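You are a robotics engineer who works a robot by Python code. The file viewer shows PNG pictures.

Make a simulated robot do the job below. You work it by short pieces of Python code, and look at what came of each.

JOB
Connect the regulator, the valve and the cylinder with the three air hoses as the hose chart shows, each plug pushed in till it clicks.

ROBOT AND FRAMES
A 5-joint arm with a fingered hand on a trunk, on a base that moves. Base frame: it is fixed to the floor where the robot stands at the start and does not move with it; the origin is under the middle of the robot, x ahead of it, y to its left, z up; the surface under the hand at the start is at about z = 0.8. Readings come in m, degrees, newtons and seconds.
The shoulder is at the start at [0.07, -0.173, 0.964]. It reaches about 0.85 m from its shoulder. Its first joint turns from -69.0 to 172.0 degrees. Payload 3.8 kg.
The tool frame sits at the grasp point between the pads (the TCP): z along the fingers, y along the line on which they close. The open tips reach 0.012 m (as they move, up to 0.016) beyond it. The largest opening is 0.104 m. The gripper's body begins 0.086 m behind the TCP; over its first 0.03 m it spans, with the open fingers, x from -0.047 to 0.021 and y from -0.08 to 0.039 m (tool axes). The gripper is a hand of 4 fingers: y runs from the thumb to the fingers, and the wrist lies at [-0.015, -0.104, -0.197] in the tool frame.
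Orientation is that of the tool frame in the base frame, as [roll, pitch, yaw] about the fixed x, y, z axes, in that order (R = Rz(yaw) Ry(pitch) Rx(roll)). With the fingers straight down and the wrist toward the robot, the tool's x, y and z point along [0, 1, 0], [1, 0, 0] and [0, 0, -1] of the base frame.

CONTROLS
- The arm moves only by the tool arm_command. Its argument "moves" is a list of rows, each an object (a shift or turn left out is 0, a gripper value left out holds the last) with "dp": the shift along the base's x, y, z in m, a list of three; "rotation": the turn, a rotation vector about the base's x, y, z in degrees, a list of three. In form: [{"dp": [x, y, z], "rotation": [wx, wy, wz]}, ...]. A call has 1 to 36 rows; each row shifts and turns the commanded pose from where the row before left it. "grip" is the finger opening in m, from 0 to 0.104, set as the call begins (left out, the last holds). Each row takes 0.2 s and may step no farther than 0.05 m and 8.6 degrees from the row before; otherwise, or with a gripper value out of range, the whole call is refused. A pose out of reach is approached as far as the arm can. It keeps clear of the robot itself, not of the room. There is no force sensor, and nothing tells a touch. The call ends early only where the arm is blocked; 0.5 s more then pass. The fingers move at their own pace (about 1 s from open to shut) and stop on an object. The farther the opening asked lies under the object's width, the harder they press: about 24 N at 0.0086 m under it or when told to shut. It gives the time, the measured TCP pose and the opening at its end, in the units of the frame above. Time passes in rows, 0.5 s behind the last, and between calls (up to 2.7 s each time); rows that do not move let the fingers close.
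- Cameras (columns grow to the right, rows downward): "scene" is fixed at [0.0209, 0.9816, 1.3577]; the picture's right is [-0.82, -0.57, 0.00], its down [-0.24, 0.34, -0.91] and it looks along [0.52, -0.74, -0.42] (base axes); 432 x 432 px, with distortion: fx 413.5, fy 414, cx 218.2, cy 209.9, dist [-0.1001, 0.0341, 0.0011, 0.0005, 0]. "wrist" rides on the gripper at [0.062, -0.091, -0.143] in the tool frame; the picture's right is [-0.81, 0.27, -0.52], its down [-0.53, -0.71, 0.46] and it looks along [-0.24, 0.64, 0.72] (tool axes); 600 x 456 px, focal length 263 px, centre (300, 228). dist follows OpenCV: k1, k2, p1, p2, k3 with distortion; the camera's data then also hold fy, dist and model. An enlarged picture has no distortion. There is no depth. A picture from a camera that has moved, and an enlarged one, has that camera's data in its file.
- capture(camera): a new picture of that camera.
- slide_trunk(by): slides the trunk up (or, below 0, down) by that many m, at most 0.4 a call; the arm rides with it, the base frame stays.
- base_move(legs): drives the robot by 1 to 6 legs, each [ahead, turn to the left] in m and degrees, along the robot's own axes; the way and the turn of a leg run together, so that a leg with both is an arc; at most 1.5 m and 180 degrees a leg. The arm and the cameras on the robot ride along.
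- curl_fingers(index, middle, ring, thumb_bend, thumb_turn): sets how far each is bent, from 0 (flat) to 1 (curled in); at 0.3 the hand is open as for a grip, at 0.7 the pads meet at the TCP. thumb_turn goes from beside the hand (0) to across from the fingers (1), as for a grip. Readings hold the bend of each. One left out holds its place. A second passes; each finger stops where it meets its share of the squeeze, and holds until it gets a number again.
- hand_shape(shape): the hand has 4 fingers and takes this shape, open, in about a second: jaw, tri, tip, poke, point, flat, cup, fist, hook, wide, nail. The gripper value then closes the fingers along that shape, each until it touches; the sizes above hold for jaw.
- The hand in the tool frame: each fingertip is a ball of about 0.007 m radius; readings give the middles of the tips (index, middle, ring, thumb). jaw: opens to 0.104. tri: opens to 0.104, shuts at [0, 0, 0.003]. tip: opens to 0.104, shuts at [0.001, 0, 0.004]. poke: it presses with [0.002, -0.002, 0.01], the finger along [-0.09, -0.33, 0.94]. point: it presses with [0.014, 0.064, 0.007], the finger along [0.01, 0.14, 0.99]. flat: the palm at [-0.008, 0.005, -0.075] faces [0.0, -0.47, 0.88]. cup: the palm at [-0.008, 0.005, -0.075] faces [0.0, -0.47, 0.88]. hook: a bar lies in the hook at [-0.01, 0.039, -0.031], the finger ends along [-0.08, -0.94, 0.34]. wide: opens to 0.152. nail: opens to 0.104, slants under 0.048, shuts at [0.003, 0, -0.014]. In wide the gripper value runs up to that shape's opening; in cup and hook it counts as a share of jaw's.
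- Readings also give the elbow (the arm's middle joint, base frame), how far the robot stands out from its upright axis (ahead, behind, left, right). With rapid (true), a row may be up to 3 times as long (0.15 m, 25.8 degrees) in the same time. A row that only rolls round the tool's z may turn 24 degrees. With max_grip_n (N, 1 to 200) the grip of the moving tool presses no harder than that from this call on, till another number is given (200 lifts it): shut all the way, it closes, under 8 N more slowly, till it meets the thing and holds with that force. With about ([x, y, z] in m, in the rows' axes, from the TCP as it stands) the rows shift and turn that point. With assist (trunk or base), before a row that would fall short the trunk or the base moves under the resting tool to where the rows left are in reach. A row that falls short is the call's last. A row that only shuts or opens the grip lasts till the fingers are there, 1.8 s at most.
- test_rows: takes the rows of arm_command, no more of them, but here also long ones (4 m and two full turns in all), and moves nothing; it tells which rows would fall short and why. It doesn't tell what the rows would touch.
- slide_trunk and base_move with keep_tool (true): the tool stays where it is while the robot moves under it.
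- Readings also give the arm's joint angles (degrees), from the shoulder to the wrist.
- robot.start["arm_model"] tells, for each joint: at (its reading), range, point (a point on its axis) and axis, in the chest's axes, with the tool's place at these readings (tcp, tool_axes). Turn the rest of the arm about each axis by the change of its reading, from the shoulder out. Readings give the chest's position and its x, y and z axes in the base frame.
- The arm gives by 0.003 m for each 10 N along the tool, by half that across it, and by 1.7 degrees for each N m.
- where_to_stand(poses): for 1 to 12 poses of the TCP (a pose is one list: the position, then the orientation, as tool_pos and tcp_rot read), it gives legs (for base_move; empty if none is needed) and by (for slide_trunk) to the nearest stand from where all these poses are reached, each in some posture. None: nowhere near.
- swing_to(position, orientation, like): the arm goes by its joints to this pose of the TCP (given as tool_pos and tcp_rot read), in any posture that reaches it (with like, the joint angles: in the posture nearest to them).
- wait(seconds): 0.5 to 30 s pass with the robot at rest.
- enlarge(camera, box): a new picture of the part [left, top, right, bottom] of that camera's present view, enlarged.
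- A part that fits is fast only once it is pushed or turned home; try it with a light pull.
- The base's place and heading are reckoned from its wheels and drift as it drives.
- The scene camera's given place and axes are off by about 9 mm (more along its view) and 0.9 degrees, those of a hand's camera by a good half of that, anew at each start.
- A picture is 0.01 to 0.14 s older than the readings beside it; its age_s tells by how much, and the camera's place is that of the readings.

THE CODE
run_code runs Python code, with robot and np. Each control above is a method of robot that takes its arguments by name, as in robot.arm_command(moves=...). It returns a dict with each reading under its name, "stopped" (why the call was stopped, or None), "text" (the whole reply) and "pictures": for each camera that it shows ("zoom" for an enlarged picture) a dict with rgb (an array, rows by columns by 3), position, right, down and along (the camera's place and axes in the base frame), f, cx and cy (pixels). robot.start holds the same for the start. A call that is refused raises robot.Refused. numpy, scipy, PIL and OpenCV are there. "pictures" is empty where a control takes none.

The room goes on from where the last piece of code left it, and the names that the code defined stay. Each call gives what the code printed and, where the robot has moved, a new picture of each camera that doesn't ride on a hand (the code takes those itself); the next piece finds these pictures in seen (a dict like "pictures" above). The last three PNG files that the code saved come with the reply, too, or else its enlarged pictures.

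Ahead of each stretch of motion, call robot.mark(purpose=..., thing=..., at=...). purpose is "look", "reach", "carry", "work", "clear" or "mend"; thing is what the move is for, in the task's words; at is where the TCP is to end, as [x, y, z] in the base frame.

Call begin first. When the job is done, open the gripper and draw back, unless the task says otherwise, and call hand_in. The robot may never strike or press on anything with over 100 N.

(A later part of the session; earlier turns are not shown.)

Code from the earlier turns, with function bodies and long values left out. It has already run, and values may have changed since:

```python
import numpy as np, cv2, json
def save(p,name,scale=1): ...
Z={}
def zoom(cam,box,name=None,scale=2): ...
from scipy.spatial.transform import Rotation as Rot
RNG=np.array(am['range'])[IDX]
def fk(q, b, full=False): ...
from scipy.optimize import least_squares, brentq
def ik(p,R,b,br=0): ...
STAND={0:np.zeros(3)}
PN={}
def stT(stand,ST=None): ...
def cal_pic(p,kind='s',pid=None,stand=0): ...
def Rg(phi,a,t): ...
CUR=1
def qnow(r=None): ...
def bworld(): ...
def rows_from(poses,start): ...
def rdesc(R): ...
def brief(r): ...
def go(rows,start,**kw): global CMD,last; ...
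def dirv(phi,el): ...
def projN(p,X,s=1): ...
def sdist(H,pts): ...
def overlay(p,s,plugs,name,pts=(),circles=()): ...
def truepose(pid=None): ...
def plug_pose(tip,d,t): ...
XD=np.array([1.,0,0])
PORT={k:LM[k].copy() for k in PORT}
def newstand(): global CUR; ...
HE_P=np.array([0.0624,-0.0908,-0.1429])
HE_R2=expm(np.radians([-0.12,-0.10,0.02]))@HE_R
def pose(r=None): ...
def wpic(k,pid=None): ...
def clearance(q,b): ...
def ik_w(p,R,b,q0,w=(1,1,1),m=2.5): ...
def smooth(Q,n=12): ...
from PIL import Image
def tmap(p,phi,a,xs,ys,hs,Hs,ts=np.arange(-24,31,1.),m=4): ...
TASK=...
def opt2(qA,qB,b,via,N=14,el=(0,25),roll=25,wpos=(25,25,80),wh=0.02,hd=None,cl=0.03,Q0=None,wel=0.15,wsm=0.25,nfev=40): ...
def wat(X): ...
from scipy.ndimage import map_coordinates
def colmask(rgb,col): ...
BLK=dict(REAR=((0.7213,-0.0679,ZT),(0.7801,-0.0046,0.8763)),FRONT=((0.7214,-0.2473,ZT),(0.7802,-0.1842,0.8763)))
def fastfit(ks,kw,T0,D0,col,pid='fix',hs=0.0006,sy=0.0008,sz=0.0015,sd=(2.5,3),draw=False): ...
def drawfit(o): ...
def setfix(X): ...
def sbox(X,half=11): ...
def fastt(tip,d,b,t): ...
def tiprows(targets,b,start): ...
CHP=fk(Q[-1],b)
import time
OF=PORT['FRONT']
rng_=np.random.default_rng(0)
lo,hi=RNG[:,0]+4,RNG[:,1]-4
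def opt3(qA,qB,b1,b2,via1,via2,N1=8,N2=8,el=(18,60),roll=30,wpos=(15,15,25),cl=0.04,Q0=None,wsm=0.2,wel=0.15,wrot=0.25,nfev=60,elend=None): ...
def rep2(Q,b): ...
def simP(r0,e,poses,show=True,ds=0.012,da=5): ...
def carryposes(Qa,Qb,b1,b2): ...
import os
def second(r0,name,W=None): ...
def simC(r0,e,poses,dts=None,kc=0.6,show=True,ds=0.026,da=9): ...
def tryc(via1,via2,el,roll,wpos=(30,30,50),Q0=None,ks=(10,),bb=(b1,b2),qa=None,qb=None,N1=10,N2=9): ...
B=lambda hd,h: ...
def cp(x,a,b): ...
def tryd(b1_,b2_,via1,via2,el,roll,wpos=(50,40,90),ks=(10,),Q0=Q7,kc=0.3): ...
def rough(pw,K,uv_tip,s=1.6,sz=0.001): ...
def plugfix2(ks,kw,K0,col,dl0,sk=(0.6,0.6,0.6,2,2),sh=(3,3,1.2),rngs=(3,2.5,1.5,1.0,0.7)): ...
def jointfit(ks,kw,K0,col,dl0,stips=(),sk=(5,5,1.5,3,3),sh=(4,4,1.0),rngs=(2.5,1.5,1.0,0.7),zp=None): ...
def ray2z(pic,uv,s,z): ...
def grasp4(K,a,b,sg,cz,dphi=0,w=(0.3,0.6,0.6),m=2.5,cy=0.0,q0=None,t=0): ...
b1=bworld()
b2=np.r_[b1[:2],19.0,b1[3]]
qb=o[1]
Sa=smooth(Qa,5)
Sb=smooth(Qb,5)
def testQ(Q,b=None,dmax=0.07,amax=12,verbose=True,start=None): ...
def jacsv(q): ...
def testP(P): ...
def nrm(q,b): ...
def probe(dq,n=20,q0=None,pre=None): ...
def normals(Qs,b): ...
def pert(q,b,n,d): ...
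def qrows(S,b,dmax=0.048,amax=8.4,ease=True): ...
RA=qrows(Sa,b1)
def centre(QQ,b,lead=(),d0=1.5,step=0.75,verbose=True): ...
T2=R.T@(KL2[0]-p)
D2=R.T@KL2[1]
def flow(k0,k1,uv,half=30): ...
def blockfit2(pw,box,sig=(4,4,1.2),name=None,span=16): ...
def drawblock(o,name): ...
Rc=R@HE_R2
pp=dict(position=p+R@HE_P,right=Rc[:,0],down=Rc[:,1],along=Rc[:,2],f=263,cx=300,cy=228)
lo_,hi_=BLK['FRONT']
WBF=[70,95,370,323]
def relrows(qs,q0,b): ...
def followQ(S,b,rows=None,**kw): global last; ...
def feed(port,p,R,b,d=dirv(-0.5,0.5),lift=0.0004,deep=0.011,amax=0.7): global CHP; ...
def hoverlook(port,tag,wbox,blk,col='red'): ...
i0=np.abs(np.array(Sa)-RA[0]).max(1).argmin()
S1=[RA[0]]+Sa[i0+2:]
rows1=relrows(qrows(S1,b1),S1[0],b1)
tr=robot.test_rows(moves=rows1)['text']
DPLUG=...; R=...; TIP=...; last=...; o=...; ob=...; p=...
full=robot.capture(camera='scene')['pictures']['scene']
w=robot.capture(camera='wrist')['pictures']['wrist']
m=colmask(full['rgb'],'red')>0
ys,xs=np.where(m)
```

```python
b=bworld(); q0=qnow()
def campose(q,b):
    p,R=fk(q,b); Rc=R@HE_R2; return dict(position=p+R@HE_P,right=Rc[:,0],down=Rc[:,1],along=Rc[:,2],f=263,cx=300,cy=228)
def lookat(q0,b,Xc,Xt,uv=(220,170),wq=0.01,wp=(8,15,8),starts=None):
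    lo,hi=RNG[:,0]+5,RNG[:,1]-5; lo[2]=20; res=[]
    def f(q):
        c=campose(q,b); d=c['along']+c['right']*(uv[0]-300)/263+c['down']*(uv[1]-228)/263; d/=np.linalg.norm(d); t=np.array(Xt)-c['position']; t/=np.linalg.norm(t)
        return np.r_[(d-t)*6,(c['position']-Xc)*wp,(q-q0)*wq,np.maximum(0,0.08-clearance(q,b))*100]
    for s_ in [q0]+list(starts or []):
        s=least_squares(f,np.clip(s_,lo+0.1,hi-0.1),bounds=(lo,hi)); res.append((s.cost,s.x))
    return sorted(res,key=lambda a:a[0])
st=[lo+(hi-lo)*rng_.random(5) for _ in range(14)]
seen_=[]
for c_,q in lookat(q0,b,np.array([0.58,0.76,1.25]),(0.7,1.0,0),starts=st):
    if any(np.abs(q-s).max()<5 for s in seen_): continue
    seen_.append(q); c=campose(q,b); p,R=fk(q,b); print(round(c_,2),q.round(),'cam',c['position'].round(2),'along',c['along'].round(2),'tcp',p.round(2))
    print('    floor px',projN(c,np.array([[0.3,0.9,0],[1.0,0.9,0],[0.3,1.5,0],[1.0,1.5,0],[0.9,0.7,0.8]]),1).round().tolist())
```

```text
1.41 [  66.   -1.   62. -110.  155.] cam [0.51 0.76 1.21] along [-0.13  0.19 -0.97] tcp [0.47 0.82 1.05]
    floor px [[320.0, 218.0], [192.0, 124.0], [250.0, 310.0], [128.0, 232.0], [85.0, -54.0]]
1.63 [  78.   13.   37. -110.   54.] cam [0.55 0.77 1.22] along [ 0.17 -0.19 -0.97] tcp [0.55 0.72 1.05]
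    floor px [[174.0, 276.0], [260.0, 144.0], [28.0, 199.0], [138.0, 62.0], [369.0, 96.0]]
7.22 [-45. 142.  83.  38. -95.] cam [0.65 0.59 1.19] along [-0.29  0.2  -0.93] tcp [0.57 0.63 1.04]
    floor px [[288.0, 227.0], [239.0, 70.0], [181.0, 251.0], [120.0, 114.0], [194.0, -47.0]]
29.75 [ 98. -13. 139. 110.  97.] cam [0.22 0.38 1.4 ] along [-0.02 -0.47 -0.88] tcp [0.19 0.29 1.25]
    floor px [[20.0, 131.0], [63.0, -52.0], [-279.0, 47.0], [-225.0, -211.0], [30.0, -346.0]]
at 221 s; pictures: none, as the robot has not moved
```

```python
q1=np.array([66.,-1,62,-109,150]); q0=np.array(S1[-1])
Q=opt2(q0,q1,b,[(0.58,0.58,1.22),(0.54,0.7,1.13)],N=8,el=(-90,90),roll=90,wpos=(8,8,15),cl=0.1); rep2(Q,b)
S=smooth(Q,5); rows=relrows(qrows(S,b),S[0],b); tr=robot.test_rows(moves=rows)['text']; print(len(rows),tr[:200])
if tr.startswith('every'):
    robot.mark(purpose='look',thing='red hose, slipped out of the fingers',at=wat(fk(q1,b)[0]))
    followQ(S,b,rows,grip=0.03); brief(last)
    Z['fl1']=robot.capture(camera='wrist')['pictures']['wrist']; save(Z['fl1'],'a.png',2)
```

```text
cost 4.9
[  9.  97. 140. -66. 121.] [0.548 0.54  1.279] [145.  27. -65.] elbow [0.52 0.08 1.25] clear 0.32
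[ 14.  80. 136. -70. 124.] [0.583 0.536 1.271] [142.  48. -67.] elbow [0.53 0.1  1.16] clear 0.275
[ 20.  65. 132. -74. 127.] [0.609 0.545 1.25 ] [138.  68. -65.] elbow [0.51 0.15 1.09] clear 0.224
[ 26.  50. 127. -78. 130.] [0.625 0.569 1.222] [ 89.  85. -17.] elbow [0.49 0.2  1.03] clear 0.168
[ 33.  37. 120. -83. 133.] [0.63  0.609 1.191] [-7. 73. 78.] elbow [0.46 0.27 1.  ] clear 0.139
[ 39.  26. 111. -88. 136.] [0.622 0.66  1.159] [-10.  57.  81.] elbow [0.43 0.34 0.99] clear 0.133
[ 46.  17. 101. -93. 139.] [0.599 0.714 1.128] [-6. 43. 77.] elbow [0.4  0.39 1.01] clear 0.146
[ 53.  10.  89. -99. 143.] [0.565 0.763 1.1  ] [-2. 30. 70.] elbow [0.38 0.44 1.03] clear 0.171
[  59.    4.   76. -104.  146.] [0.521 0.799 1.075] [ 2. 19. 63.] elbow [0.35 0.47 1.06] clear 0.203
[  66.   -1.   62. -109.  150.] [0.468 0.82  1.055] [ 5.  9. 54.] elbow [0.33 0.5  1.1 ] clear 0.221
19 every row is in reach
fingertips at the last pose, as now bent (base frame): [[0.488, 0.813, 1.049], [0.47, 0.811, 1.047], [0.451, 0.762, 1.09], [0.478, 0.816, 1.055]]
stopped None | t 225.0 | world [0.4661 0.8195 1.0538] [ 4.7  8.9 53. ] | open 0.028 | q [  65.8   -1.    62.3 -109.   150.3] | h 1.211
   tips [[0.0095, 0.0227, 0.004], [-0.0091, 0.0216, 0.0048], [-0.0242, -0.0072, -0.0557], [-0.0001, -0.0227, 0.003]] [0.59, 0.59, 0.95, 0.6, 1.0]
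at 225 s; pictures: scene, a.png
```

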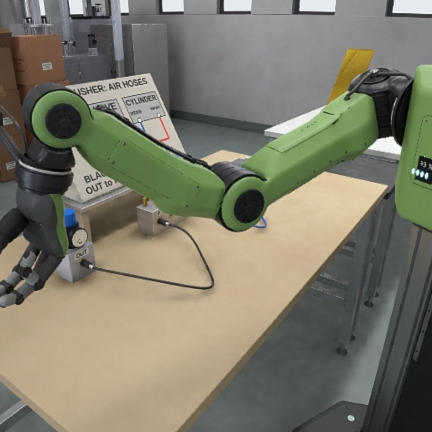

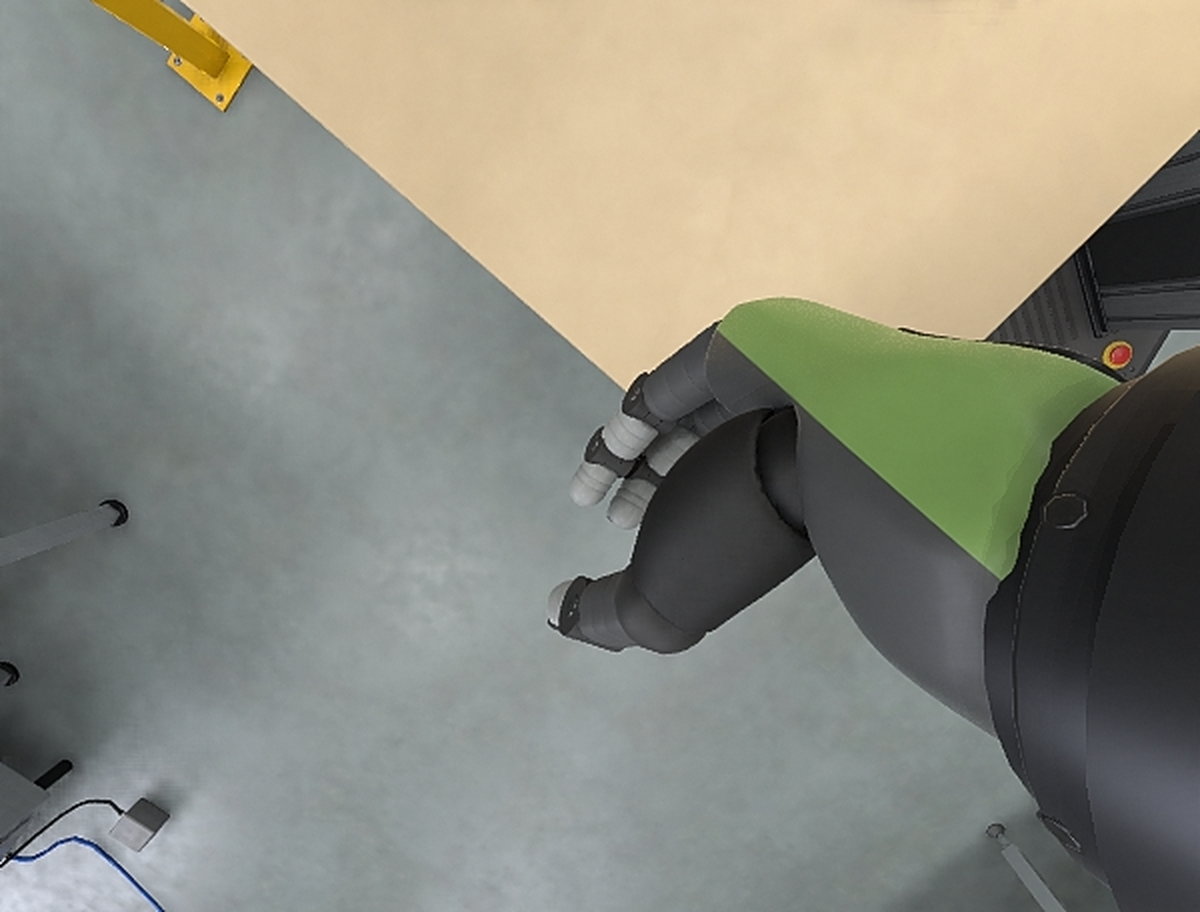

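```python
pw=wpic('fl1'); rgb=pw['rgb']
gx=np.arange(1.6,-0.9,-0.004); gy=np.arange(1.9,-0.7,-0.004); XX,YY=np.meshgrid(gx,gy,indexing='ij'); PTS=np.stack([XX,YY,0*XX],-1).reshape(-1,3)
def floorview(pic,PTS,shape,dist=None):
    d=PTS-pic['position']; z=d@pic['along']; x=d@pic['right']/z; y=d@pic['down']/z
    if dist is not None: r2=x*x+y*y; k=1+dist[0]*r2+dist[1]*r2*r2; x,y=x*k,y*k
    u=(x*pic['f']+pic['cx']).astype(np.float32).reshape(shape); v=(y*pic['f']+pic['cy']).astype(np.float32).reshape(shape); u[z.reshape(shape)<0.05]=-9
    return cv2.remap(pic['rgb'],u-0.5,v-0.5,cv2.INTER_LINEAR)
a=floorview(pw,PTS,XX.shape); sc=cal_pic(robot.capture(camera='scene')['pictures']['scene']); c=floorview(sc,PTS,XX.shape,(-0.1,0.034))
def grid(im):
    im=im.copy()
    for x in np.arange(-0.5,1.6,0.5): i=int((1.6-x)/0.004); im[i]=(255,255,0); cv2.putText(im,'x%.1f'%x,(2,i-3),0,0.45,(255,255,0))
    for y in np.arange(-0.5,1.9,0.5): j=int((1.9-y)/0.004); im[:,j]=(255,255,0); cv2.putText(im,'y%.1f'%y,(j+2,12),0,0.45,(255,255,0))
    return im
Image.fromarray(np.hstack([grid(a),grid(c)])).save('a.png')
```

```text
at 225 s; pictures: a.png
```

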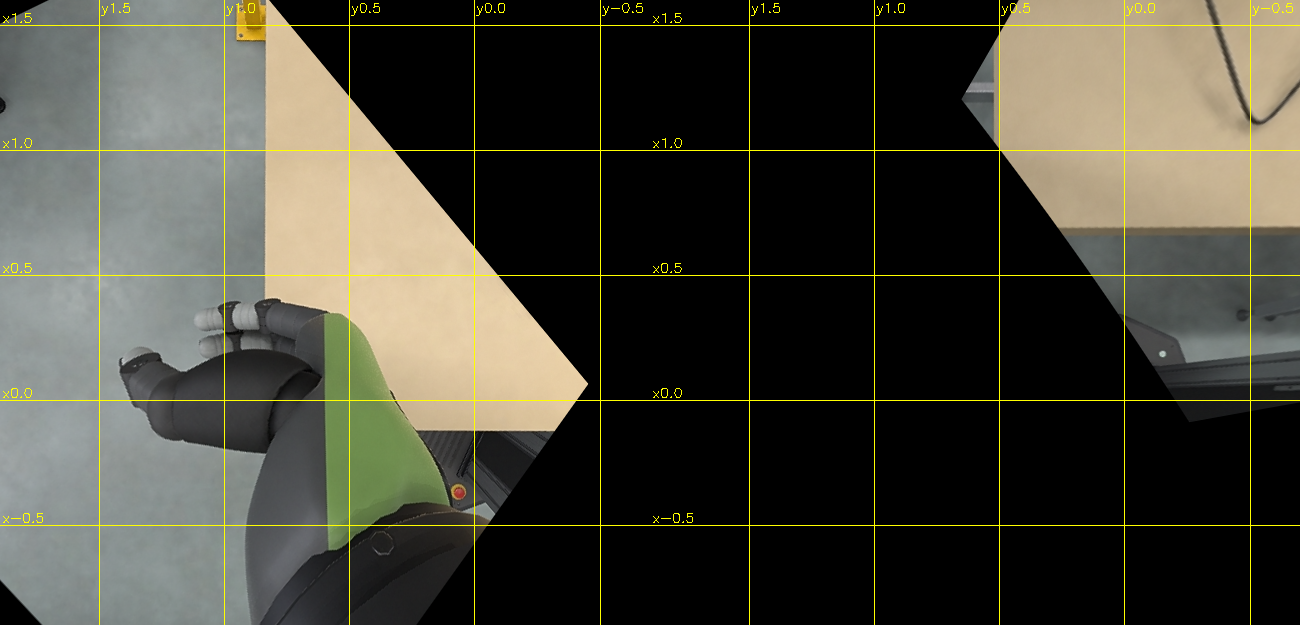

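```python
q0=np.array(S[-1]); seen_=[]
for c_,q in lookat(q0,b,np.array([0.2,0.75,1.2]),(0.25,0.6,0),starts=st,wq=0.01,wp=(15,5,4)):
    if any(np.abs(q-s).max()<5 for s in seen_): continue
    seen_.append(q); c=campose(q,b); p,R=fk(q,b); print(round(c_,2),q.round(),'cam',c['position'].round(2),'along',c['along'].round(2),'tcp',p.round(2))
    print('    floor px',projN(c,np.array([[0.3,0.4,0],[-0.1,0.5,0],[0.3,0.9,0],[-0.1,0.9,0],[0.6,0.6,0]]),1).round().tolist())
```

```text
1.06 [  71.  -18.   20. -110.   84.] cam [0.24 0.87 1.05] along [-0.05 -0.52 -0.85] tcp [0.21 0.77 0.91]
    floor px [[288.0, 189.0], [216.0, 254.0], [178.0, 106.0], [113.0, 205.0], [295.0, 96.0]]
2.68 [ -13.  -14.  124. -110.   87.] cam [0.26 0.52 0.92] along [-0.22 -0.12 -0.97] tcp [0.19 0.49 0.75]
    floor px [[315.0, 157.0], [268.0, 263.0], [161.0, 129.0], [154.0, 248.0], [269.0, 45.0]]
5.97 [108.  -3. 139. 110.  68.] cam [0.2  0.34 1.43] along [ 0.08 -0.3  -0.95] tcp [0.19 0.27 1.26]
    floor px [[220.0, 178.0], [156.0, 234.0], [124.0, 114.0], [71.0, 186.0], [219.0, 105.0]]
7.64 [-50. 142. 139. -14. 167.] cam [0.3  0.43 1.08] along [-0.02  0.21 -0.98] tcp [0.3  0.44 0.9 ]
    floor px [[316.0, 290.0], [215.0, 283.0], [293.0, 175.0], [205.0, 192.0], [377.0, 228.0]]
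22.52 [ 113.  142.   20. -110.  167.] cam [ 0.3  -0.43  1.04] along [ 0.33  0.5  -0.8 ] tcp [ 0.38 -0.36  0.9 ]
    floor px [[288.0, 132.0], [264.0, 37.0], [350.0, 101.0], [322.0, 24.0], [337.0, 172.0]]
at 225 s; pictures: none, as the robot has not moved
```

```python
q1=np.array([74.,-18,24,-109,88]); Q=[q0,(q0+q1)/2+[4,0,0,0,0],q1]; S=smooth(Q,12); rep2(S[::4]+[S[-1]],b)
rows=relrows(qrows(S,b),S[0],b); tr=robot.test_rows(moves=rows)['text']; print(len(rows),tr[:200])
if tr.startswith('every') and min(clearance(q,b).min() for q in S)>0.06:
    robot.mark(purpose='look',thing='red hose, slipped out of the fingers',at=wat(fk(q1,b)[0]))
    followQ(S,b,rows); brief(last)
    Z['fl2']=robot.capture(camera='wrist')['pictures']['wrist']; save(Z['fl2'],'a.png',2)
```

```text
[  66.   -1.   62. -109.  150.] [0.468 0.82  1.055] [ 5.  9. 54.] elbow [0.33 0.5  1.1 ] clear 0.221
[  70.   -4.   56. -109.  139.] [0.431 0.839 1.063] [18. 10. 51.] elbow [0.32 0.51 1.12] clear 0.23
[  73.   -7.   49. -109.  129.] [0.39  0.849 1.06 ] [32.  9. 47.] elbow [0.3  0.52 1.14] clear 0.23
[  74.  -10.   42. -109.  118.] [0.346 0.849 1.035] [46.  5. 43.] elbow [0.29 0.53 1.15] clear 0.208
[  74.  -13.   36. -109.  107.] [0.299 0.838 1.   ] [60.  0. 41.] elbow [0.27 0.53 1.15] clear 0.174
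[  74.  -16.   29. -109.   96.] [0.254 0.819 0.969] [75. -6. 41.] elbow [0.25 0.53 1.15] clear 0.143
[  74.  -18.   24. -109.   88.] [0.221 0.8   0.949] [ 86. -10.  42.] elbow [0.24 0.54 1.15] clear 0.126
11 every row is in reach
fingertips at the last pose, as now bent (base frame): [[0.245, 0.8, 0.927], [0.243, 0.782, 0.93], [0.262, 0.776, 0.996], [0.212, 0.799, 0.959]]
stopped None | t 227.9 | world [0.2199 0.7993 0.9462] [ 85.7 -10.   41.5] | open 0.028 | q [  73.9  -17.9   23.7 -108.5   88. ] | h 1.211
   tips [[0.0095, 0.0227, 0.004], [-0.0091, 0.0216, 0.0048], [-0.0242, -0.0072, -0.0557], [-0.0001, -0.0227, 0.003]] [0.59, 0.59, 0.95, 0.6, 1.0]
at 228 s; pictures: scene, a.png
```

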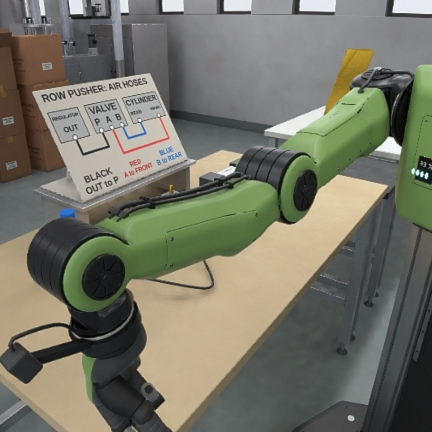

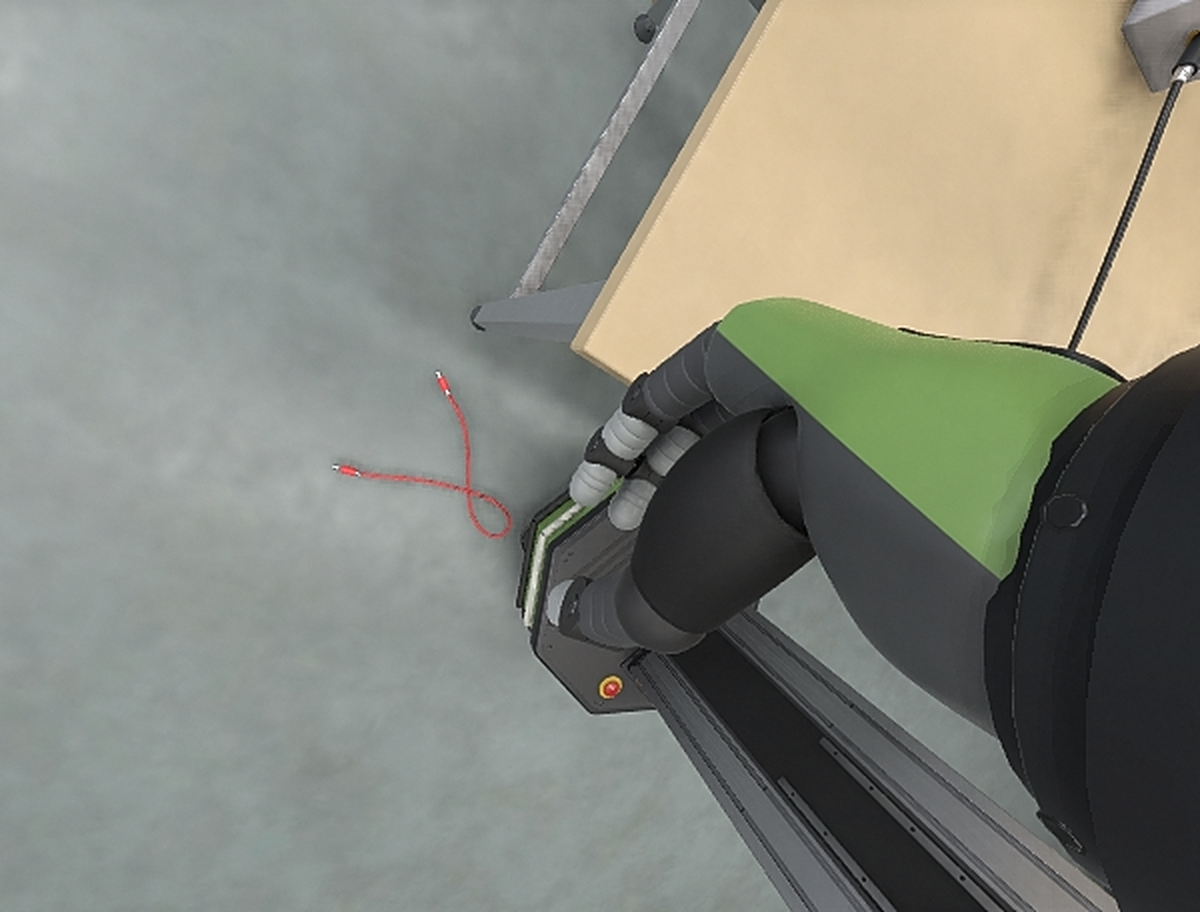

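```python
Z['fl3']=zoom('wrist',[150,165,310,287],'b.png',1.6); pw=wpic('fl2'); pz=wpic('fl3')
st_=0.002; gx=np.arange(1.1,-0.6,-st_); gy=np.arange(1.5,-0.2,-st_); XX,YY=np.meshgrid(gx,gy,indexing='ij'); PTS=np.stack([XX,YY,0*XX+0.005],-1).reshape(-1,3)
a=floorview(pw,PTS,XX.shape); z_=floorview(pz,PTS,XX.shape); m=z_.sum(-1)>0; m=cv2.erode(m.astype(np.uint8),np.ones((5,5)))>0; a[m]=z_[m]
for x in np.arange(-0.4,1.1,0.2): i=int(round((1.1-x)/st_)); a[i]=(255,255,0); cv2.putText(a,'x%.1f'%x,(2,i-3),0,0.45,(255,255,0))
for y in np.arange(0,1.5,0.2): j=int(round((1.5-y)/st_)); a[:,j]=(255,255,0); cv2.putText(a,'y%.1f'%y,(j+2,12),0,0.45,(255,255,0))
Image.fromarray(a).save('a.png'); print(last['text'])
```

```text
time_s: 227.9
tool_pos: [0.2309, 0.7922, 0.9466]
tcp_rot: [-137.7, 10.0, 84.9]
opening: 0.028
shape: tri
bend: [0.59, 0.59, 0.95, 0.6, 1.0]
fingertips: [[0.0095, 0.0227, 0.004], [-0.0091, 0.0216, 0.0048], [-0.0242, -0.0072, -0.0557], [-0.0001, -0.0227, 0.003]]
joint angles: [73.9, -17.9, 0.0, 23.7, 0.0, -108.5, 88.0]
elbow: [0.2445, 0.5255, 1.1513]
joints allow a turn about the tool's z of: [0.0, 0.0]
trunk travel left (down, up): [-0.663, 0.277]
robot x, y, heading: [0.0213, 0.2048, 64.6]
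stands out: [0.741, 0.272, 0.309, 0.309]
chest position: [0.0231, 0.2058, 1.211]
chest axes: [[0.4268, 0.9043, -0.0001], [-0.9043, 0.4268, 0.0], [0.0, 0.0001, 1.0]]
at 228 s; pictures: b.png, a.png
```

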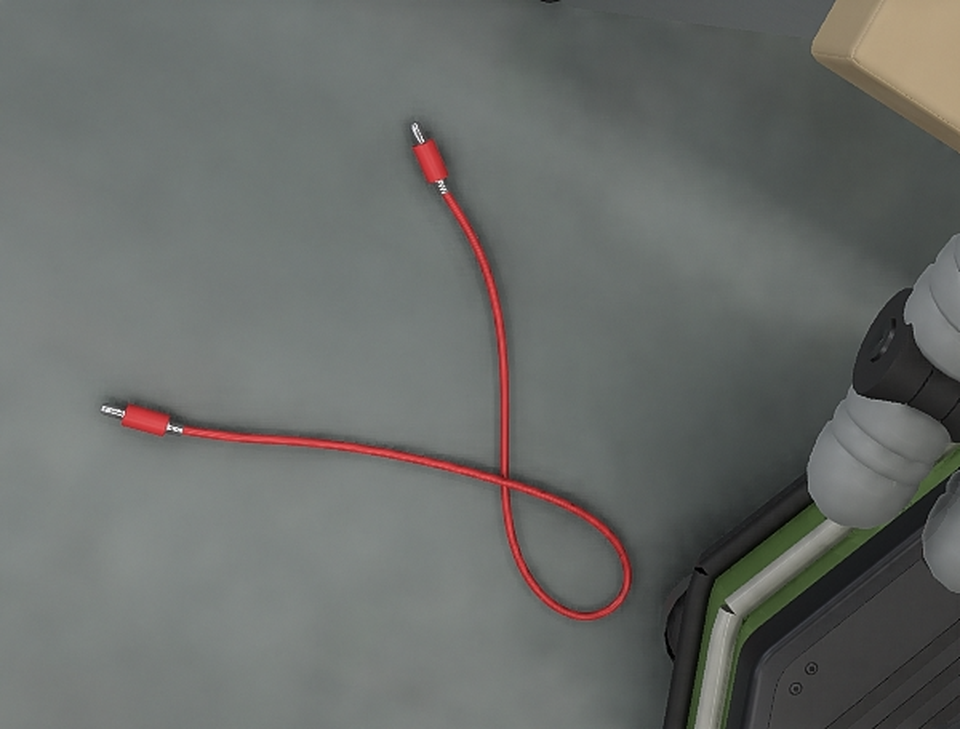

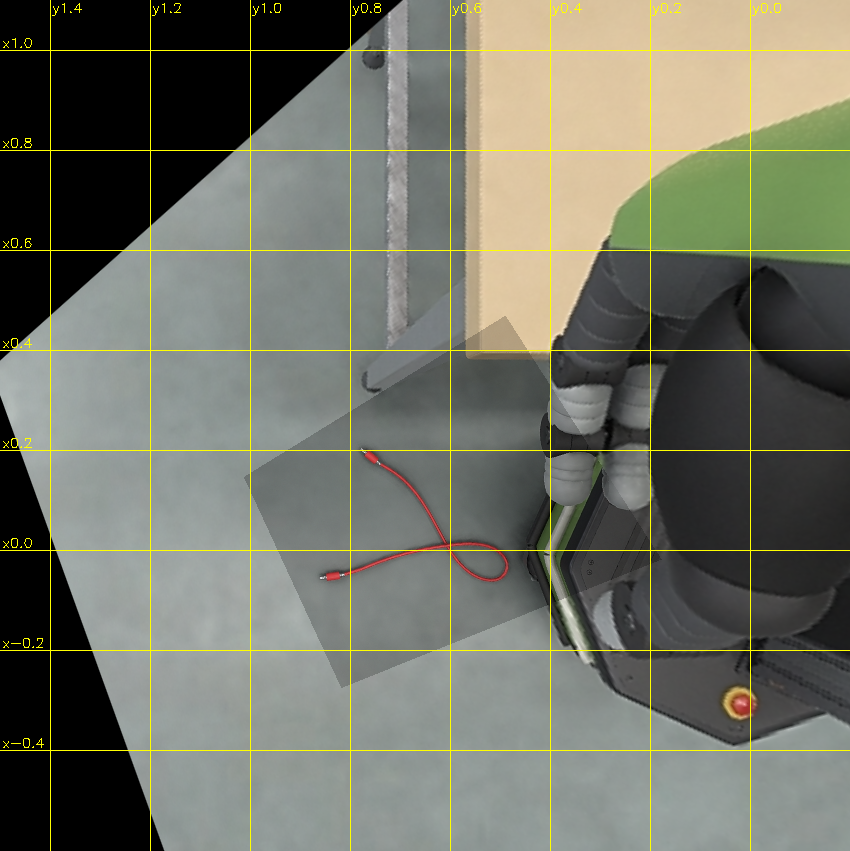

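```python
st_=0.003; gx=np.arange(0.9,-1.5,-st_); gy=np.arange(1.3,-1.3,-st_); XX,YY=np.meshgrid(gx,gy,indexing='ij'); PTS=np.stack([XX,YY,0*XX+0.005],-1).reshape(-1,3)
a=floorview(pw,PTS,XX.shape)
for x in np.arange(-1.2,0.9,0.4): i=int(round((0.9-x)/st_)); a[i]=(255,255,0); cv2.putText(a,'x%.1f'%x,(2,i-3),0,0.45,(255,255,0))
for y in np.arange(-1.2,1.3,0.4): j=int(round((1.3-y)/st_)); a[:,j]=(255,255,0); cv2.putText(a,'y%.1f'%y,(j+2,12),0,0.45,(255,255,0))
cv2.circle(a,(int((1.3+0.09)/st_),int((0.9+0.15)/st_)),int(0.32/st_),(255,0,255),1)
Image.fromarray(a).save('a.png')
TRF=[(101,409),(183,431),(260,439),(340,446),(420,460),(500,481),(560,503),(605,530),(626,565),(624,595),(605,613),(580,617),(550,605),(525,575),(510,535),(504,480),(504,400),(501,330),(490,280),(470,235),(445,193),(414,123)]
HF=np.array([ray2z(pz,uv,1.6,0.004) for uv in TRF]); sF=np.r_[0,np.cumsum(np.linalg.norm(np.diff(HF,axis=0),axis=1))]
for X,s_,d_ in zip(HF,sF,np.gradient(HF,axis=0)): print(X[:2].round(3),round(s_,3),round(np.degrees(np.arctan2(d_[1],d_[0]))))
s0=robot.start['pictures']; print(s0.keys()); save(s0['wrist'],'b.png',1.6); save(s0['scene'],'c.png',2)
```

```text
[-0.056  0.862] 0.0 -81
[-0.048  0.812] 0.051 -76
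[-0.033  0.767] 0.098 -70
[-0.015  0.719] 0.149 -72
[-0.001  0.667] 0.203 -78
[0.009 0.61 ] 0.261 -82
[0.013 0.564] 0.307 -90
[0.009 0.524] 0.347 -108
[-0.009  0.496] 0.38 -136
[-0.03   0.486] 0.404 -174
[-0.048  0.492] 0.423 143
[-0.059  0.508] 0.441 105
[-0.059  0.532] 0.466 77
[-0.046  0.56 ] 0.497 56
[-0.023  0.585] 0.53 40
[0.011 0.608] 0.572 31
[0.063 0.636] 0.631 30
[0.106 0.662] 0.681 35
[0.134 0.686] 0.718 46
[0.155 0.712] 0.752 55
[0.172 0.74 ] 0.784 54
[0.204 0.779] 0.835 51
dict_keys(['scene', 'wrist'])
at 228 s; pictures: a.png, b.png, c.png
```

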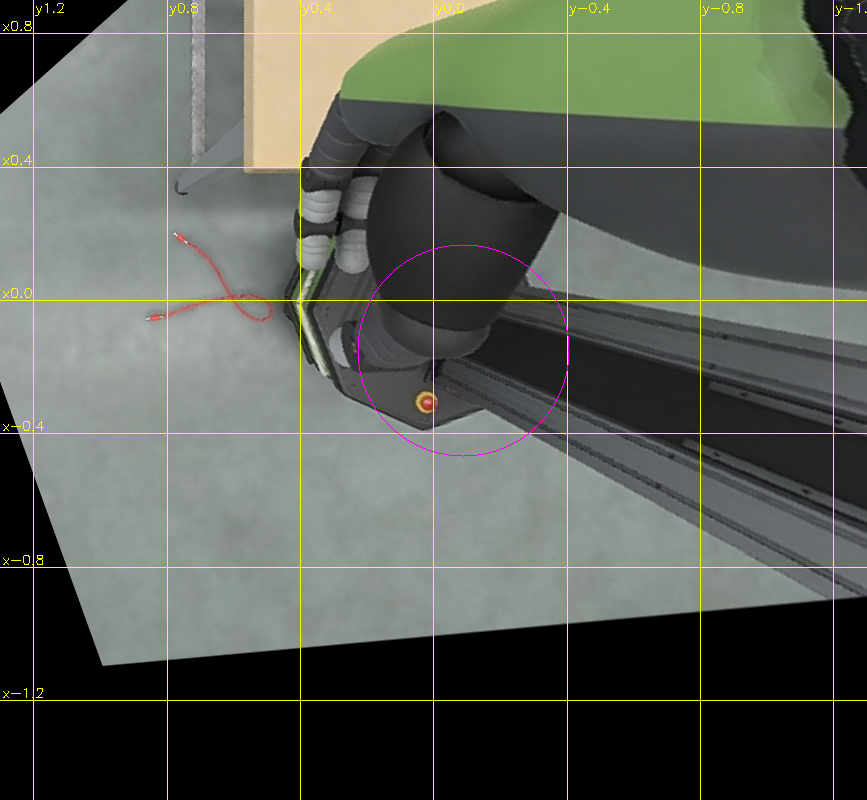

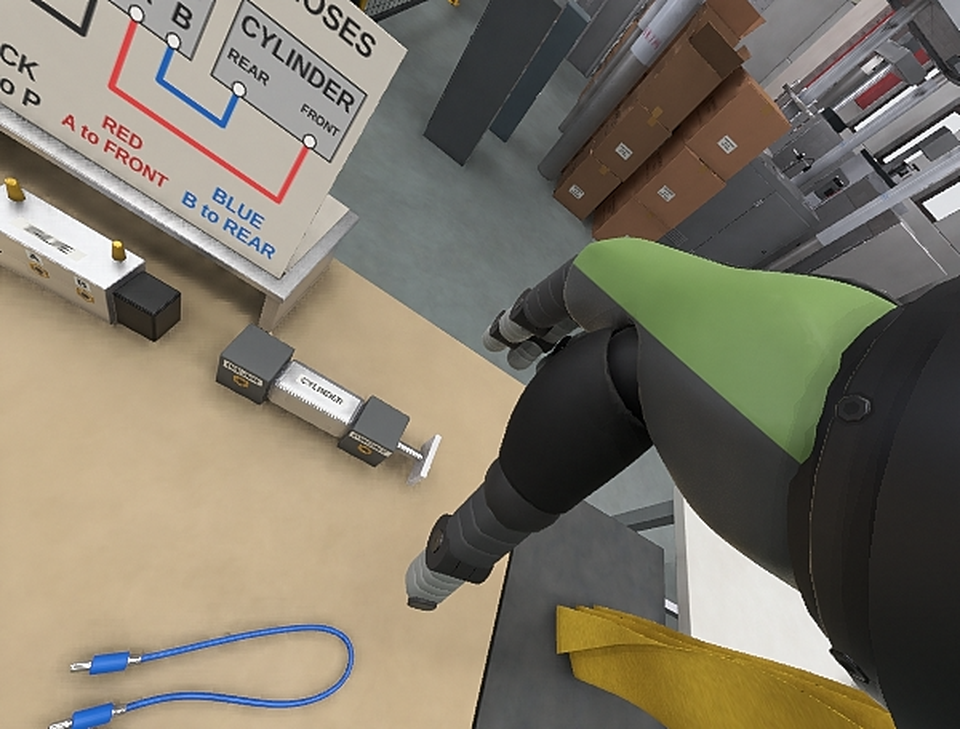

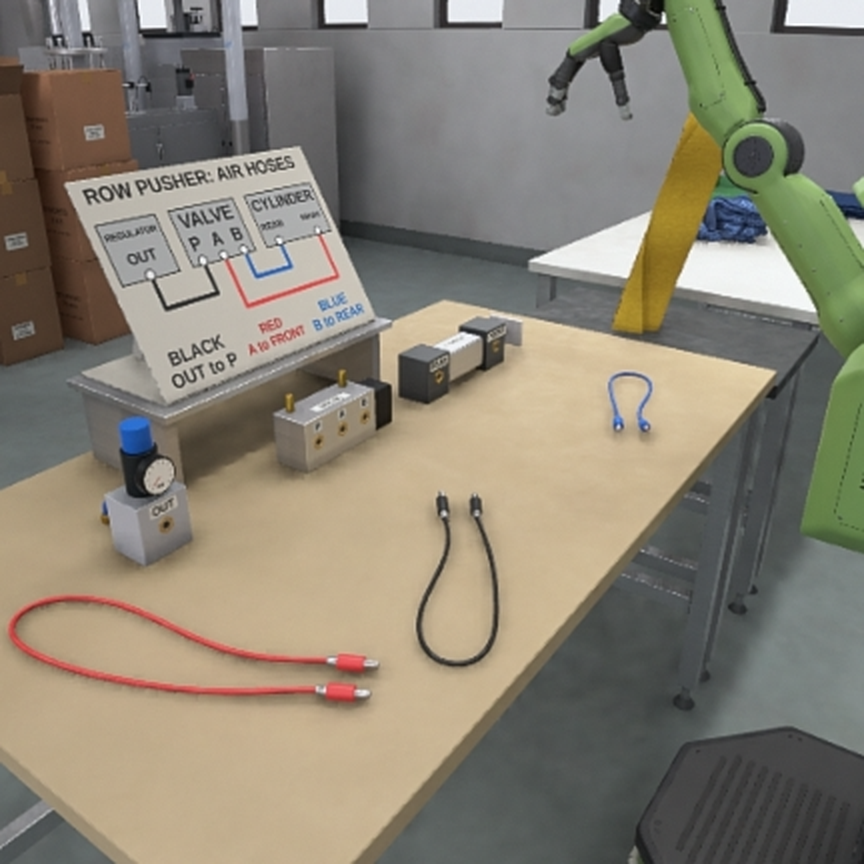

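```python
TASK['h44']=((-0.009,0.496,0.0),44,0); TASK['h175']=((-0.033,0.486,0.0),178,0); TASK['h150']=((-0.045,0.490,0.0),150,0); TASK['h0']=((-0.033,0.486,0.0),0,0); TASK['h105']=((-0.059,0.508,0.0),105,0);  TASK['h85']=((0.012,0.55,0.0),85,0)
Hs=np.arange(0.56,0.72,0.02)
for xy in ((-0.15,-0.09),(-0.11,-0.02),(-0.3,0.0)):
    print(xy)
    for k in ('h0','h44','h85','h105','h150','h175'):
        hs=np.arange(40,180,2.); T=tmap(*TASK[k],[xy[0]],[xy[1]],hs,Hs,ts=np.arange(-3,4,1.))[0,0]
        print('  ',k,[(int(hs[i]),round(Hs[j],2)) for i,j in zip(*np.where(~np.isnan(T)))][:12])
```

```text
(-0.15, -0.09)
   h0 []
   h44 [(122, np.float64(0.56)), (124, np.float64(0.56)), (126, np.float64(0.56))]
   h85 [(130, np.float64(0.56)), (132, np.float64(0.56)), (132, np.float64(0.58)), (134, np.float64(0.56)), (134, np.float64(0.58)), (134, np.float64(0.6)), (136, np.float64(0.58)), (136, np.float64(0.6)), (138, np.float64(0.6))]
   h105 [(136, np.float64(0.56)), (138, np.float64(0.56)), (138, np.float64(0.58)), (138, np.float64(0.6)), (140, np.float64(0.56)), (140, np.float64(0.58)), (140, np.float64(0.6)), (140, np.float64(0.62)), (142, np.float64(0.58)), (142, np.float64(0.6)), (142, np.float64(0.62)), (142, np.float64(0.64))]
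   h150 [(132, np.float64(0.56)), (134, np.float64(0.56)), (134, np.float64(0.58)), (136, np.float64(0.56)), (136, np.float64(0.58)), (138, np.float64(0.56)), (138, np.float64(0.58)), (138, np.float64(0.6)), (140, np.float64(0.56)), (140, np.float64(0.58)), (140, np.float64(0.6)), (140, np.float64(0.62))]
   h175 [(104, np.float64(0.56)), (106, np.float64(0.56)), (106, np.float64(0.58)), (106, np.float64(0.6)), (108, np.float64(0.56)), (108, np.float64(0.58)), (108, np.float64(0.6)), (108, np.float64(0.62)), (110, np.float64(0.56)), (110, np.float64(0.58)), (110, np.float64(0.6)), (110, np.float64(0.62))]
(-0.11, -0.02)
   h0 []
   h44 [(120, np.float64(0.58)), (120, np.float64(0.6)), (122, np.float64(0.6)), (122, np.float64(0.62)), (122, np.float64(0.64)), (124, np.float64(0.62)), (124, np.float64(0.64))]
   h85 [(130, np.float64(0.56)), (132, np.float64(0.56)), (132, np.float64(0.58)), (132, np.float64(0.6)), (134, np.float64(0.56)), (134, np.float64(0.58)), (134, np.float64(0.6)), (134, np.float64(0.62)), (136, np.float64(0.6)), (136, np.float64(0.62)), (136, np.float64(0.64)), (136, np.float64(0.66))]
   h105 [(140, np.float64(0.56)), (142, np.float64(0.56)), (142, np.float64(0.58)), (142, np.float64(0.6)), (144, np.float64(0.56)), (144, np.float64(0.58)), (144, np.float64(0.6)), (144, np.float64(0.62)), (146, np.float64(0.6)), (146, np.float64(0.62)), (146, np.float64(0.64)), (146, np.float64(0.66))]
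   h150 [(144, np.float64(0.56)), (146, np.float64(0.56)), (148, np.float64(0.56)), (148, np.float64(0.58)), (150, np.float64(0.56)), (150, np.float64(0.58)), (152, np.float64(0.56)), (152, np.float64(0.58)), (152, np.float64(0.6)), (154, np.float64(0.56)), (154, np.float64(0.58)), (154, np.float64(0.6))]
   h175 [(128, np.float64(0.56)), (130, np.float64(0.56)), (132, np.float64(0.56)), (134, np.float64(0.56)), (136, np.float64(0.56)), (138, np.float64(0.56)), (140, np.float64(0.56))]
(-0.3, 0.0)
   h0 []
   h44 [(108, np.float64(0.56)), (108, np.float64(0.58)), (110, np.float64(0.56)), (110, np.float64(0.58)), (110, np.float64(0.6)), (110, np.float64(0.62)), (112, np.float64(0.58)), (112, np.float64(0.6)), (112, np.float64(0.62)), (112, np.float64(0.64)), (114, np.float64(0.62)), (114, np.float64(0.64))]
   h85 [(116, np.float64(0.56)), (116, np.float64(0.58)), (118, np.float64(0.56)), (118, np.float64(0.58)), (118, np.float64(0.6)), (120, np.float64(0.56)), (120, np.float64(0.58)), (120, np.float64(0.6)), (120, np.float64(0.62)), (122, np.float64(0.6)), (122, np.float64(0.62)), (122, np.float64(0.64))]
   h105 [(122, np.float64(0.56)), (122, np.float64(0.58)), (124, np.float64(0.56)), (124, np.float64(0.58)), (124, np.float64(0.6)), (126, np.float64(0.56)), (126, np.float64(0.58)), (126, np.float64(0.6)), (126, np.float64(0.62)), (128, np.float64(0.58)), (128, np.float64(0.6)), (128, np.float64(0.62))]
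   h150 [(110, np.float64(0.56)), (112, np.float64(0.56)), (114, np.float64(0.56)), (114, np.float64(0.58)), (116, np.float64(0.56)), (116, np.float64(0.58)), (118, np.float64(0.56)), (118, np.float64(0.58)), (120, np.float64(0.56)), (120, np.float64(0.58)), (120, np.float64(0.6)), (122, np.float64(0.56))]
   h175 [(54, np.float64(0.58)), (56, np.float64(0.56)), (56, np.float64(0.58)), (58, np.float64(0.56)), (120, np.float64(0.56)), (120, np.float64(0.58)), (120, np.float64(0.6)), (120, np.float64(0.62)), (120, np.float64(0.64)), (120, np.float64(0.66)), (120, np.float64(0.68)), (120, np.float64(0.7))]
at 228 s; pictures: none, as the robot has not moved
```

```python
XP=np.array([-0.040,0.488,0.0])
def solveq(p,R,b,w=(0.5,0.5,0.25),q0=None):
    best=None
    for s_ in ([q0] if q0 is not None else [np.array([20,30,70,-90,100.]),np.array([-20,70,100,-40,70.]),np.array([-50,110,100,20,70.])]):
        q=ik_w(np.array(p),R,b,s_,w=w,m=4); pp,RR=fk(q,b); c=np.linalg.norm(pp-p)*3000+np.degrees(Rot.from_matrix(RR@R.T).magnitude())
        if best is None or c<best[0]: best=(c,q)
    return best[1]
for xy in ((-0.133,-0.06),(-0.16,-0.05)):
  for hd in (115,120,125,130,135,140):
    for h in (0.56,0.59):
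        b_=np.array([*xy,hd,h]); q=solveq(XP,Rg(160,0,0),b_); p,R,pts,_=fk(q,b_,True)
        print(xy,hd,h,q.round(),p.round(3),np.round(rdesc(R)),'elbow',pts[2].round(2),'wrist',pts[3].round(2),'sv %.2f'%jacsv(q))
```

```text
(-0.133, -0.06) 115 0.56 [ -3.  19.  91. -60.  42.] [-0.04   0.488  0.   ] [170.   4.   4.] elbow [0.08 0.13 0.24] wrist [-0.03  0.39  0.2 ] sv 0.59
(-0.133, -0.06) 115 0.59 [ -2.  18.  85. -54.  41.] [-0.04   0.488  0.   ] [171.   4.   4.] elbow [0.08 0.13 0.27] wrist [-0.03  0.39  0.2 ] sv 0.58
(-0.133, -0.06) 120 0.56 [ -7.  24.  93. -62.  51.] [-0.04   0.488  0.   ] [167.   3.   4.] elbow [0.1  0.15 0.25] wrist [-0.04  0.39  0.2 ] sv 0.57
(-0.133, -0.06) 120 0.59 [ -6.  22.  87. -55.  50.] [-0.04   0.488  0.   ] [169.   3.   4.] elbow [0.09 0.15 0.27] wrist [-0.03  0.39  0.2 ] sv 0.58
(-0.133, -0.06) 125 0.56 [-11.  29.  95. -63.  61.] [-0.04   0.488  0.   ] [165.   2.   4.] elbow [0.12 0.16 0.26] wrist [-0.04  0.39  0.2 ] sv 0.54
(-0.133, -0.06) 125 0.59 [-10.  27.  88. -57.  59.] [-0.04   0.488  0.   ] [166.   2.   4.] elbow [0.1  0.16 0.29] wrist [-0.04  0.4   0.2 ] sv 0.56
(-0.133, -0.06) 130 0.56 [-16.  33.  97. -64.  72.] [-0.04   0.488  0.   ] [163.   1.   3.] elbow [0.13 0.18 0.28] wrist [-0.05  0.39  0.2 ] sv 0.51
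(-0.133, -0.06) 130 0.59 [-15.  31.  90. -58.  69.] [-0.04   0.488  0.   ] [164.   1.   4.] elbow [0.11 0.18 0.3 ] wrist [-0.05  0.4   0.2 ] sv 0.54
(-0.133, -0.06) 135 0.56 [-22.  38.  98. -65.  82.] [-0.04   0.488  0.   ] [161.   0.   2.] elbow [0.14 0.21 0.3 ] wrist [-0.06  0.39  0.2 ] sv 0.48
(-0.133, -0.06) 135 0.59 [-20.  35.  91. -59.  79.] [-0.04   0.488  0.   ] [162.   1.   3.] elbow [0.12 0.2  0.32] wrist [-0.05  0.39  0.2 ] sv 0.51
(-0.133, -0.06) 140 0.56 [-28.  42.  99. -64.  93.] [-0.04   0.488  0.   ] [160.   0.   1.] elbow [0.14 0.23 0.33] wrist [-0.06  0.39  0.2 ] sv 0.45
(-0.133, -0.06) 140 0.59 [-25.  39.  92. -59.  89.] [-0.04   0.488  0.   ] [161.   0.   3.] elbow [0.13 0.22 0.34] wrist [-0.06  0.39  0.2 ] sv 0.49
(-0.16, -0.05) 115 0.56 [ -6.  22.  94. -60.  46.] [-0.04   0.488  0.   ] [167.   3.   3.] elbow [0.08 0.13 0.24] wrist [-0.04  0.39  0.2 ] sv 0.57
(-0.16, -0.05) 115 0.59 [ -5.  20.  87. -54.  44.] [-0.04   0.488  0.   ] [169.   3.   4.] elbow [0.07 0.14 0.27] wrist [-0.03  0.39  0.2 ] sv 0.58
(-0.16, -0.05) 120 0.56 [-10.  27.  95. -61.  56.] [-0.04   0.488  0.   ] [165.   2.   3.] elbow [0.1  0.15 0.26] wrist [-0.04  0.39  0.2 ] sv 0.54
(-0.16, -0.05) 120 0.59 [ -9.  25.  89. -55.  53.] [-0.04   0.488  0.   ] [167.   2.   4.] elbow [0.09 0.15 0.28] wrist [-0.04  0.39  0.2 ] sv 0.57
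(-0.16, -0.05) 125 0.56 [-15.  31.  97. -62.  66.] [-0.04   0.488  0.   ] [163.   1.   3.] elbow [0.11 0.17 0.27] wrist [-0.05  0.39  0.2 ] sv 0.52
(-0.16, -0.05) 125 0.59 [-14.  29.  90. -56.  63.] [-0.04   0.488  0.   ] [165.   2.   4.] elbow [0.1  0.17 0.3 ] wrist [-0.04  0.39  0.2 ] sv 0.55
(-0.16, -0.05) 130 0.56 [-21.  36.  98. -63.  76.] [-0.04   0.488  0.   ] [162.   1.   2.] elbow [0.12 0.19 0.29] wrist [-0.05  0.39  0.2 ] sv 0.48
(-0.16, -0.05) 130 0.59 [-19.  34.  91. -57.  73.] [-0.04   0.488  0.   ] [163.   1.   3.] elbow [0.11 0.18 0.31] wrist [-0.05  0.39  0.2 ] sv 0.52
(-0.16, -0.05) 135 0.56 [-27.  41.  99. -63.  87.] [-0.04   0.488  0.   ] [160.   0.   1.] elbow [0.13 0.21 0.32] wrist [-0.06  0.39  0.2 ] sv 0.45
(-0.16, -0.05) 135 0.59 [-24.  38.  92. -57.  83.] [-0.04   0.488  0.   ] [161.   0.   3.] elbow [0.12 0.21 0.33] wrist [-0.05  0.39  0.2 ] sv 0.49
(-0.16, -0.05) 140 0.56 [-34.  45. 100. -62.  98.] [-0.04   0.488  0.   ] [160.  -0.   0.] elbow [0.13 0.24 0.35] wrist [-0.06  0.39  0.2 ] sv 0.42
(-0.16, -0.05) 140 0.59 [-30.  41.  93. -57.  93.] [-0.04   0.488  0.   ] [160.  -0.   2.] elbow [0.12 0.23 0.35] wrist [-0.06  0.39  0.2 ] sv 0.47
at 228 s; pictures: none, as the robot has not moved
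```

```python
robot.mark(purpose='mend',thing='red hose on the floor',at=wat([-0.04,0.488,0.05]))
qE=np.array(S[-1]); t0=last['time_s']
last=robot.base_move(legs=[[-0.315,-12],[0,77]]); print(last['time_s']-t0,last['stopped']); newstand(); brief(last); b=bworld(); print(b)
Z['fl4']=robot.capture(camera='wrist')['pictures']['wrist']; overlay(wpic('fl4'),1.6,[],'a.png',pts=list(HF))
```

```text
5.5 None
stopped None | t 233.4 | world [-0.5787  0.3828  0.9473] [149.3 -10.   41.5] | open 0.028 | q [  73.7  -17.9   24.2 -108.8   88. ] | h 1.2104
   tips [[0.0095, 0.0227, 0.004], [-0.0091, 0.0216, 0.0048], [-0.0242, -0.0072, -0.0557], [-0.0001, -0.0227, 0.003]] [0.59, 0.59, 0.95, 0.6, 1.0]
[ -0.1372  -0.0585 129.1855   1.2104]
at 233 s; pictures: scene, a.png
```

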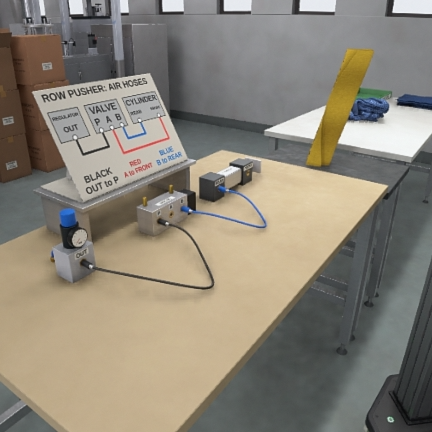

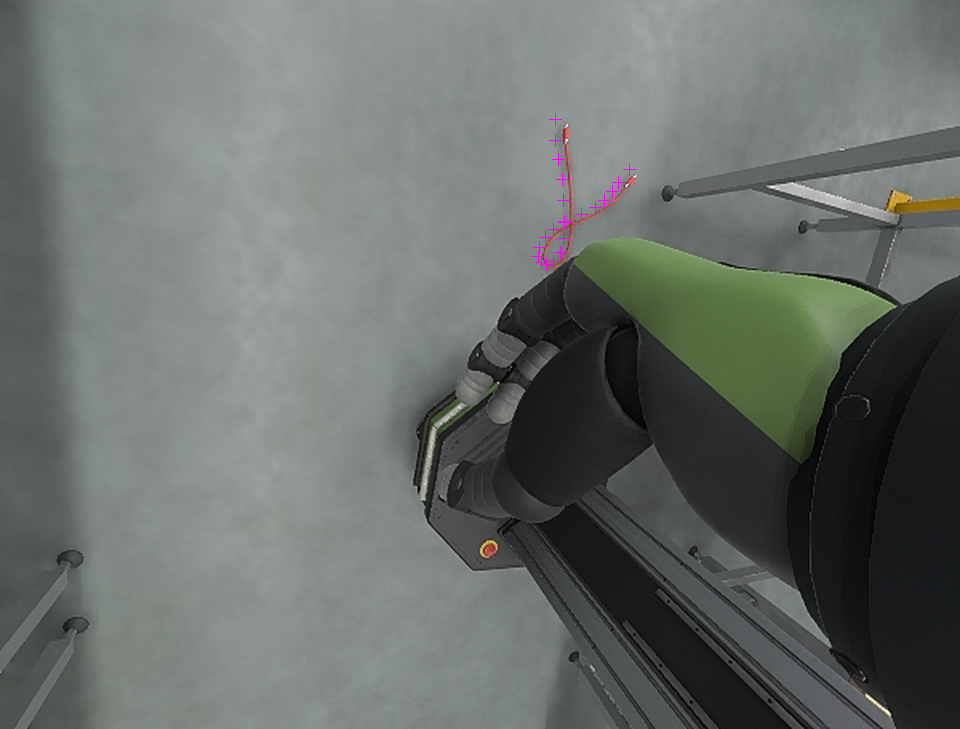

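```python
import inspect
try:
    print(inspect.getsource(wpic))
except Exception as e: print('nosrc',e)
r=robot.capture(camera='wrist'); p=r['pictures']['wrist']
print({k:v for k,v in r.items() if k not in('pictures','text')})
print(r['text'][:1500])
print({k:(v if k!='rgb' else v.shape) for k,v in p.items()})
from PIL import Image
Image.fromarray(p['rgb']).resize((1200,912),Image.LANCZOS).save('w.png')
s=robot.capture(camera='scene')['pictures']['scene']
Image.fromarray(s['rgb']).resize((864,864),Image.LANCZOS).save('s.png')
print(type(Z['fl4']), Z['fl4'].keys() if isinstance(Z['fl4'],dict) else None)
print(bworld(), qnow())
```

```text
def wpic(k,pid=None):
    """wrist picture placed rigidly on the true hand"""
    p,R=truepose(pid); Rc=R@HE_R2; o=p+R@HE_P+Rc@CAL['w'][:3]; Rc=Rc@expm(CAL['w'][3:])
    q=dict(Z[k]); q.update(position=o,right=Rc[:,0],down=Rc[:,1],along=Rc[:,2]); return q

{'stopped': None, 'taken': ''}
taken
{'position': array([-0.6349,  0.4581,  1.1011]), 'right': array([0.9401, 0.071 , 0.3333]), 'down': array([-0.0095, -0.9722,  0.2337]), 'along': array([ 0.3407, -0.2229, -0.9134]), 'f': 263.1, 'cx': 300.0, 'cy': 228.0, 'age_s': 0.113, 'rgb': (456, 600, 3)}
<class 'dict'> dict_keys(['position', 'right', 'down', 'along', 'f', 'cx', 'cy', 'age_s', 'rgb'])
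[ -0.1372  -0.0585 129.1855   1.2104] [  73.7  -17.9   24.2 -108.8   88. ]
at 233 s; pictures: w.png, s.png
```

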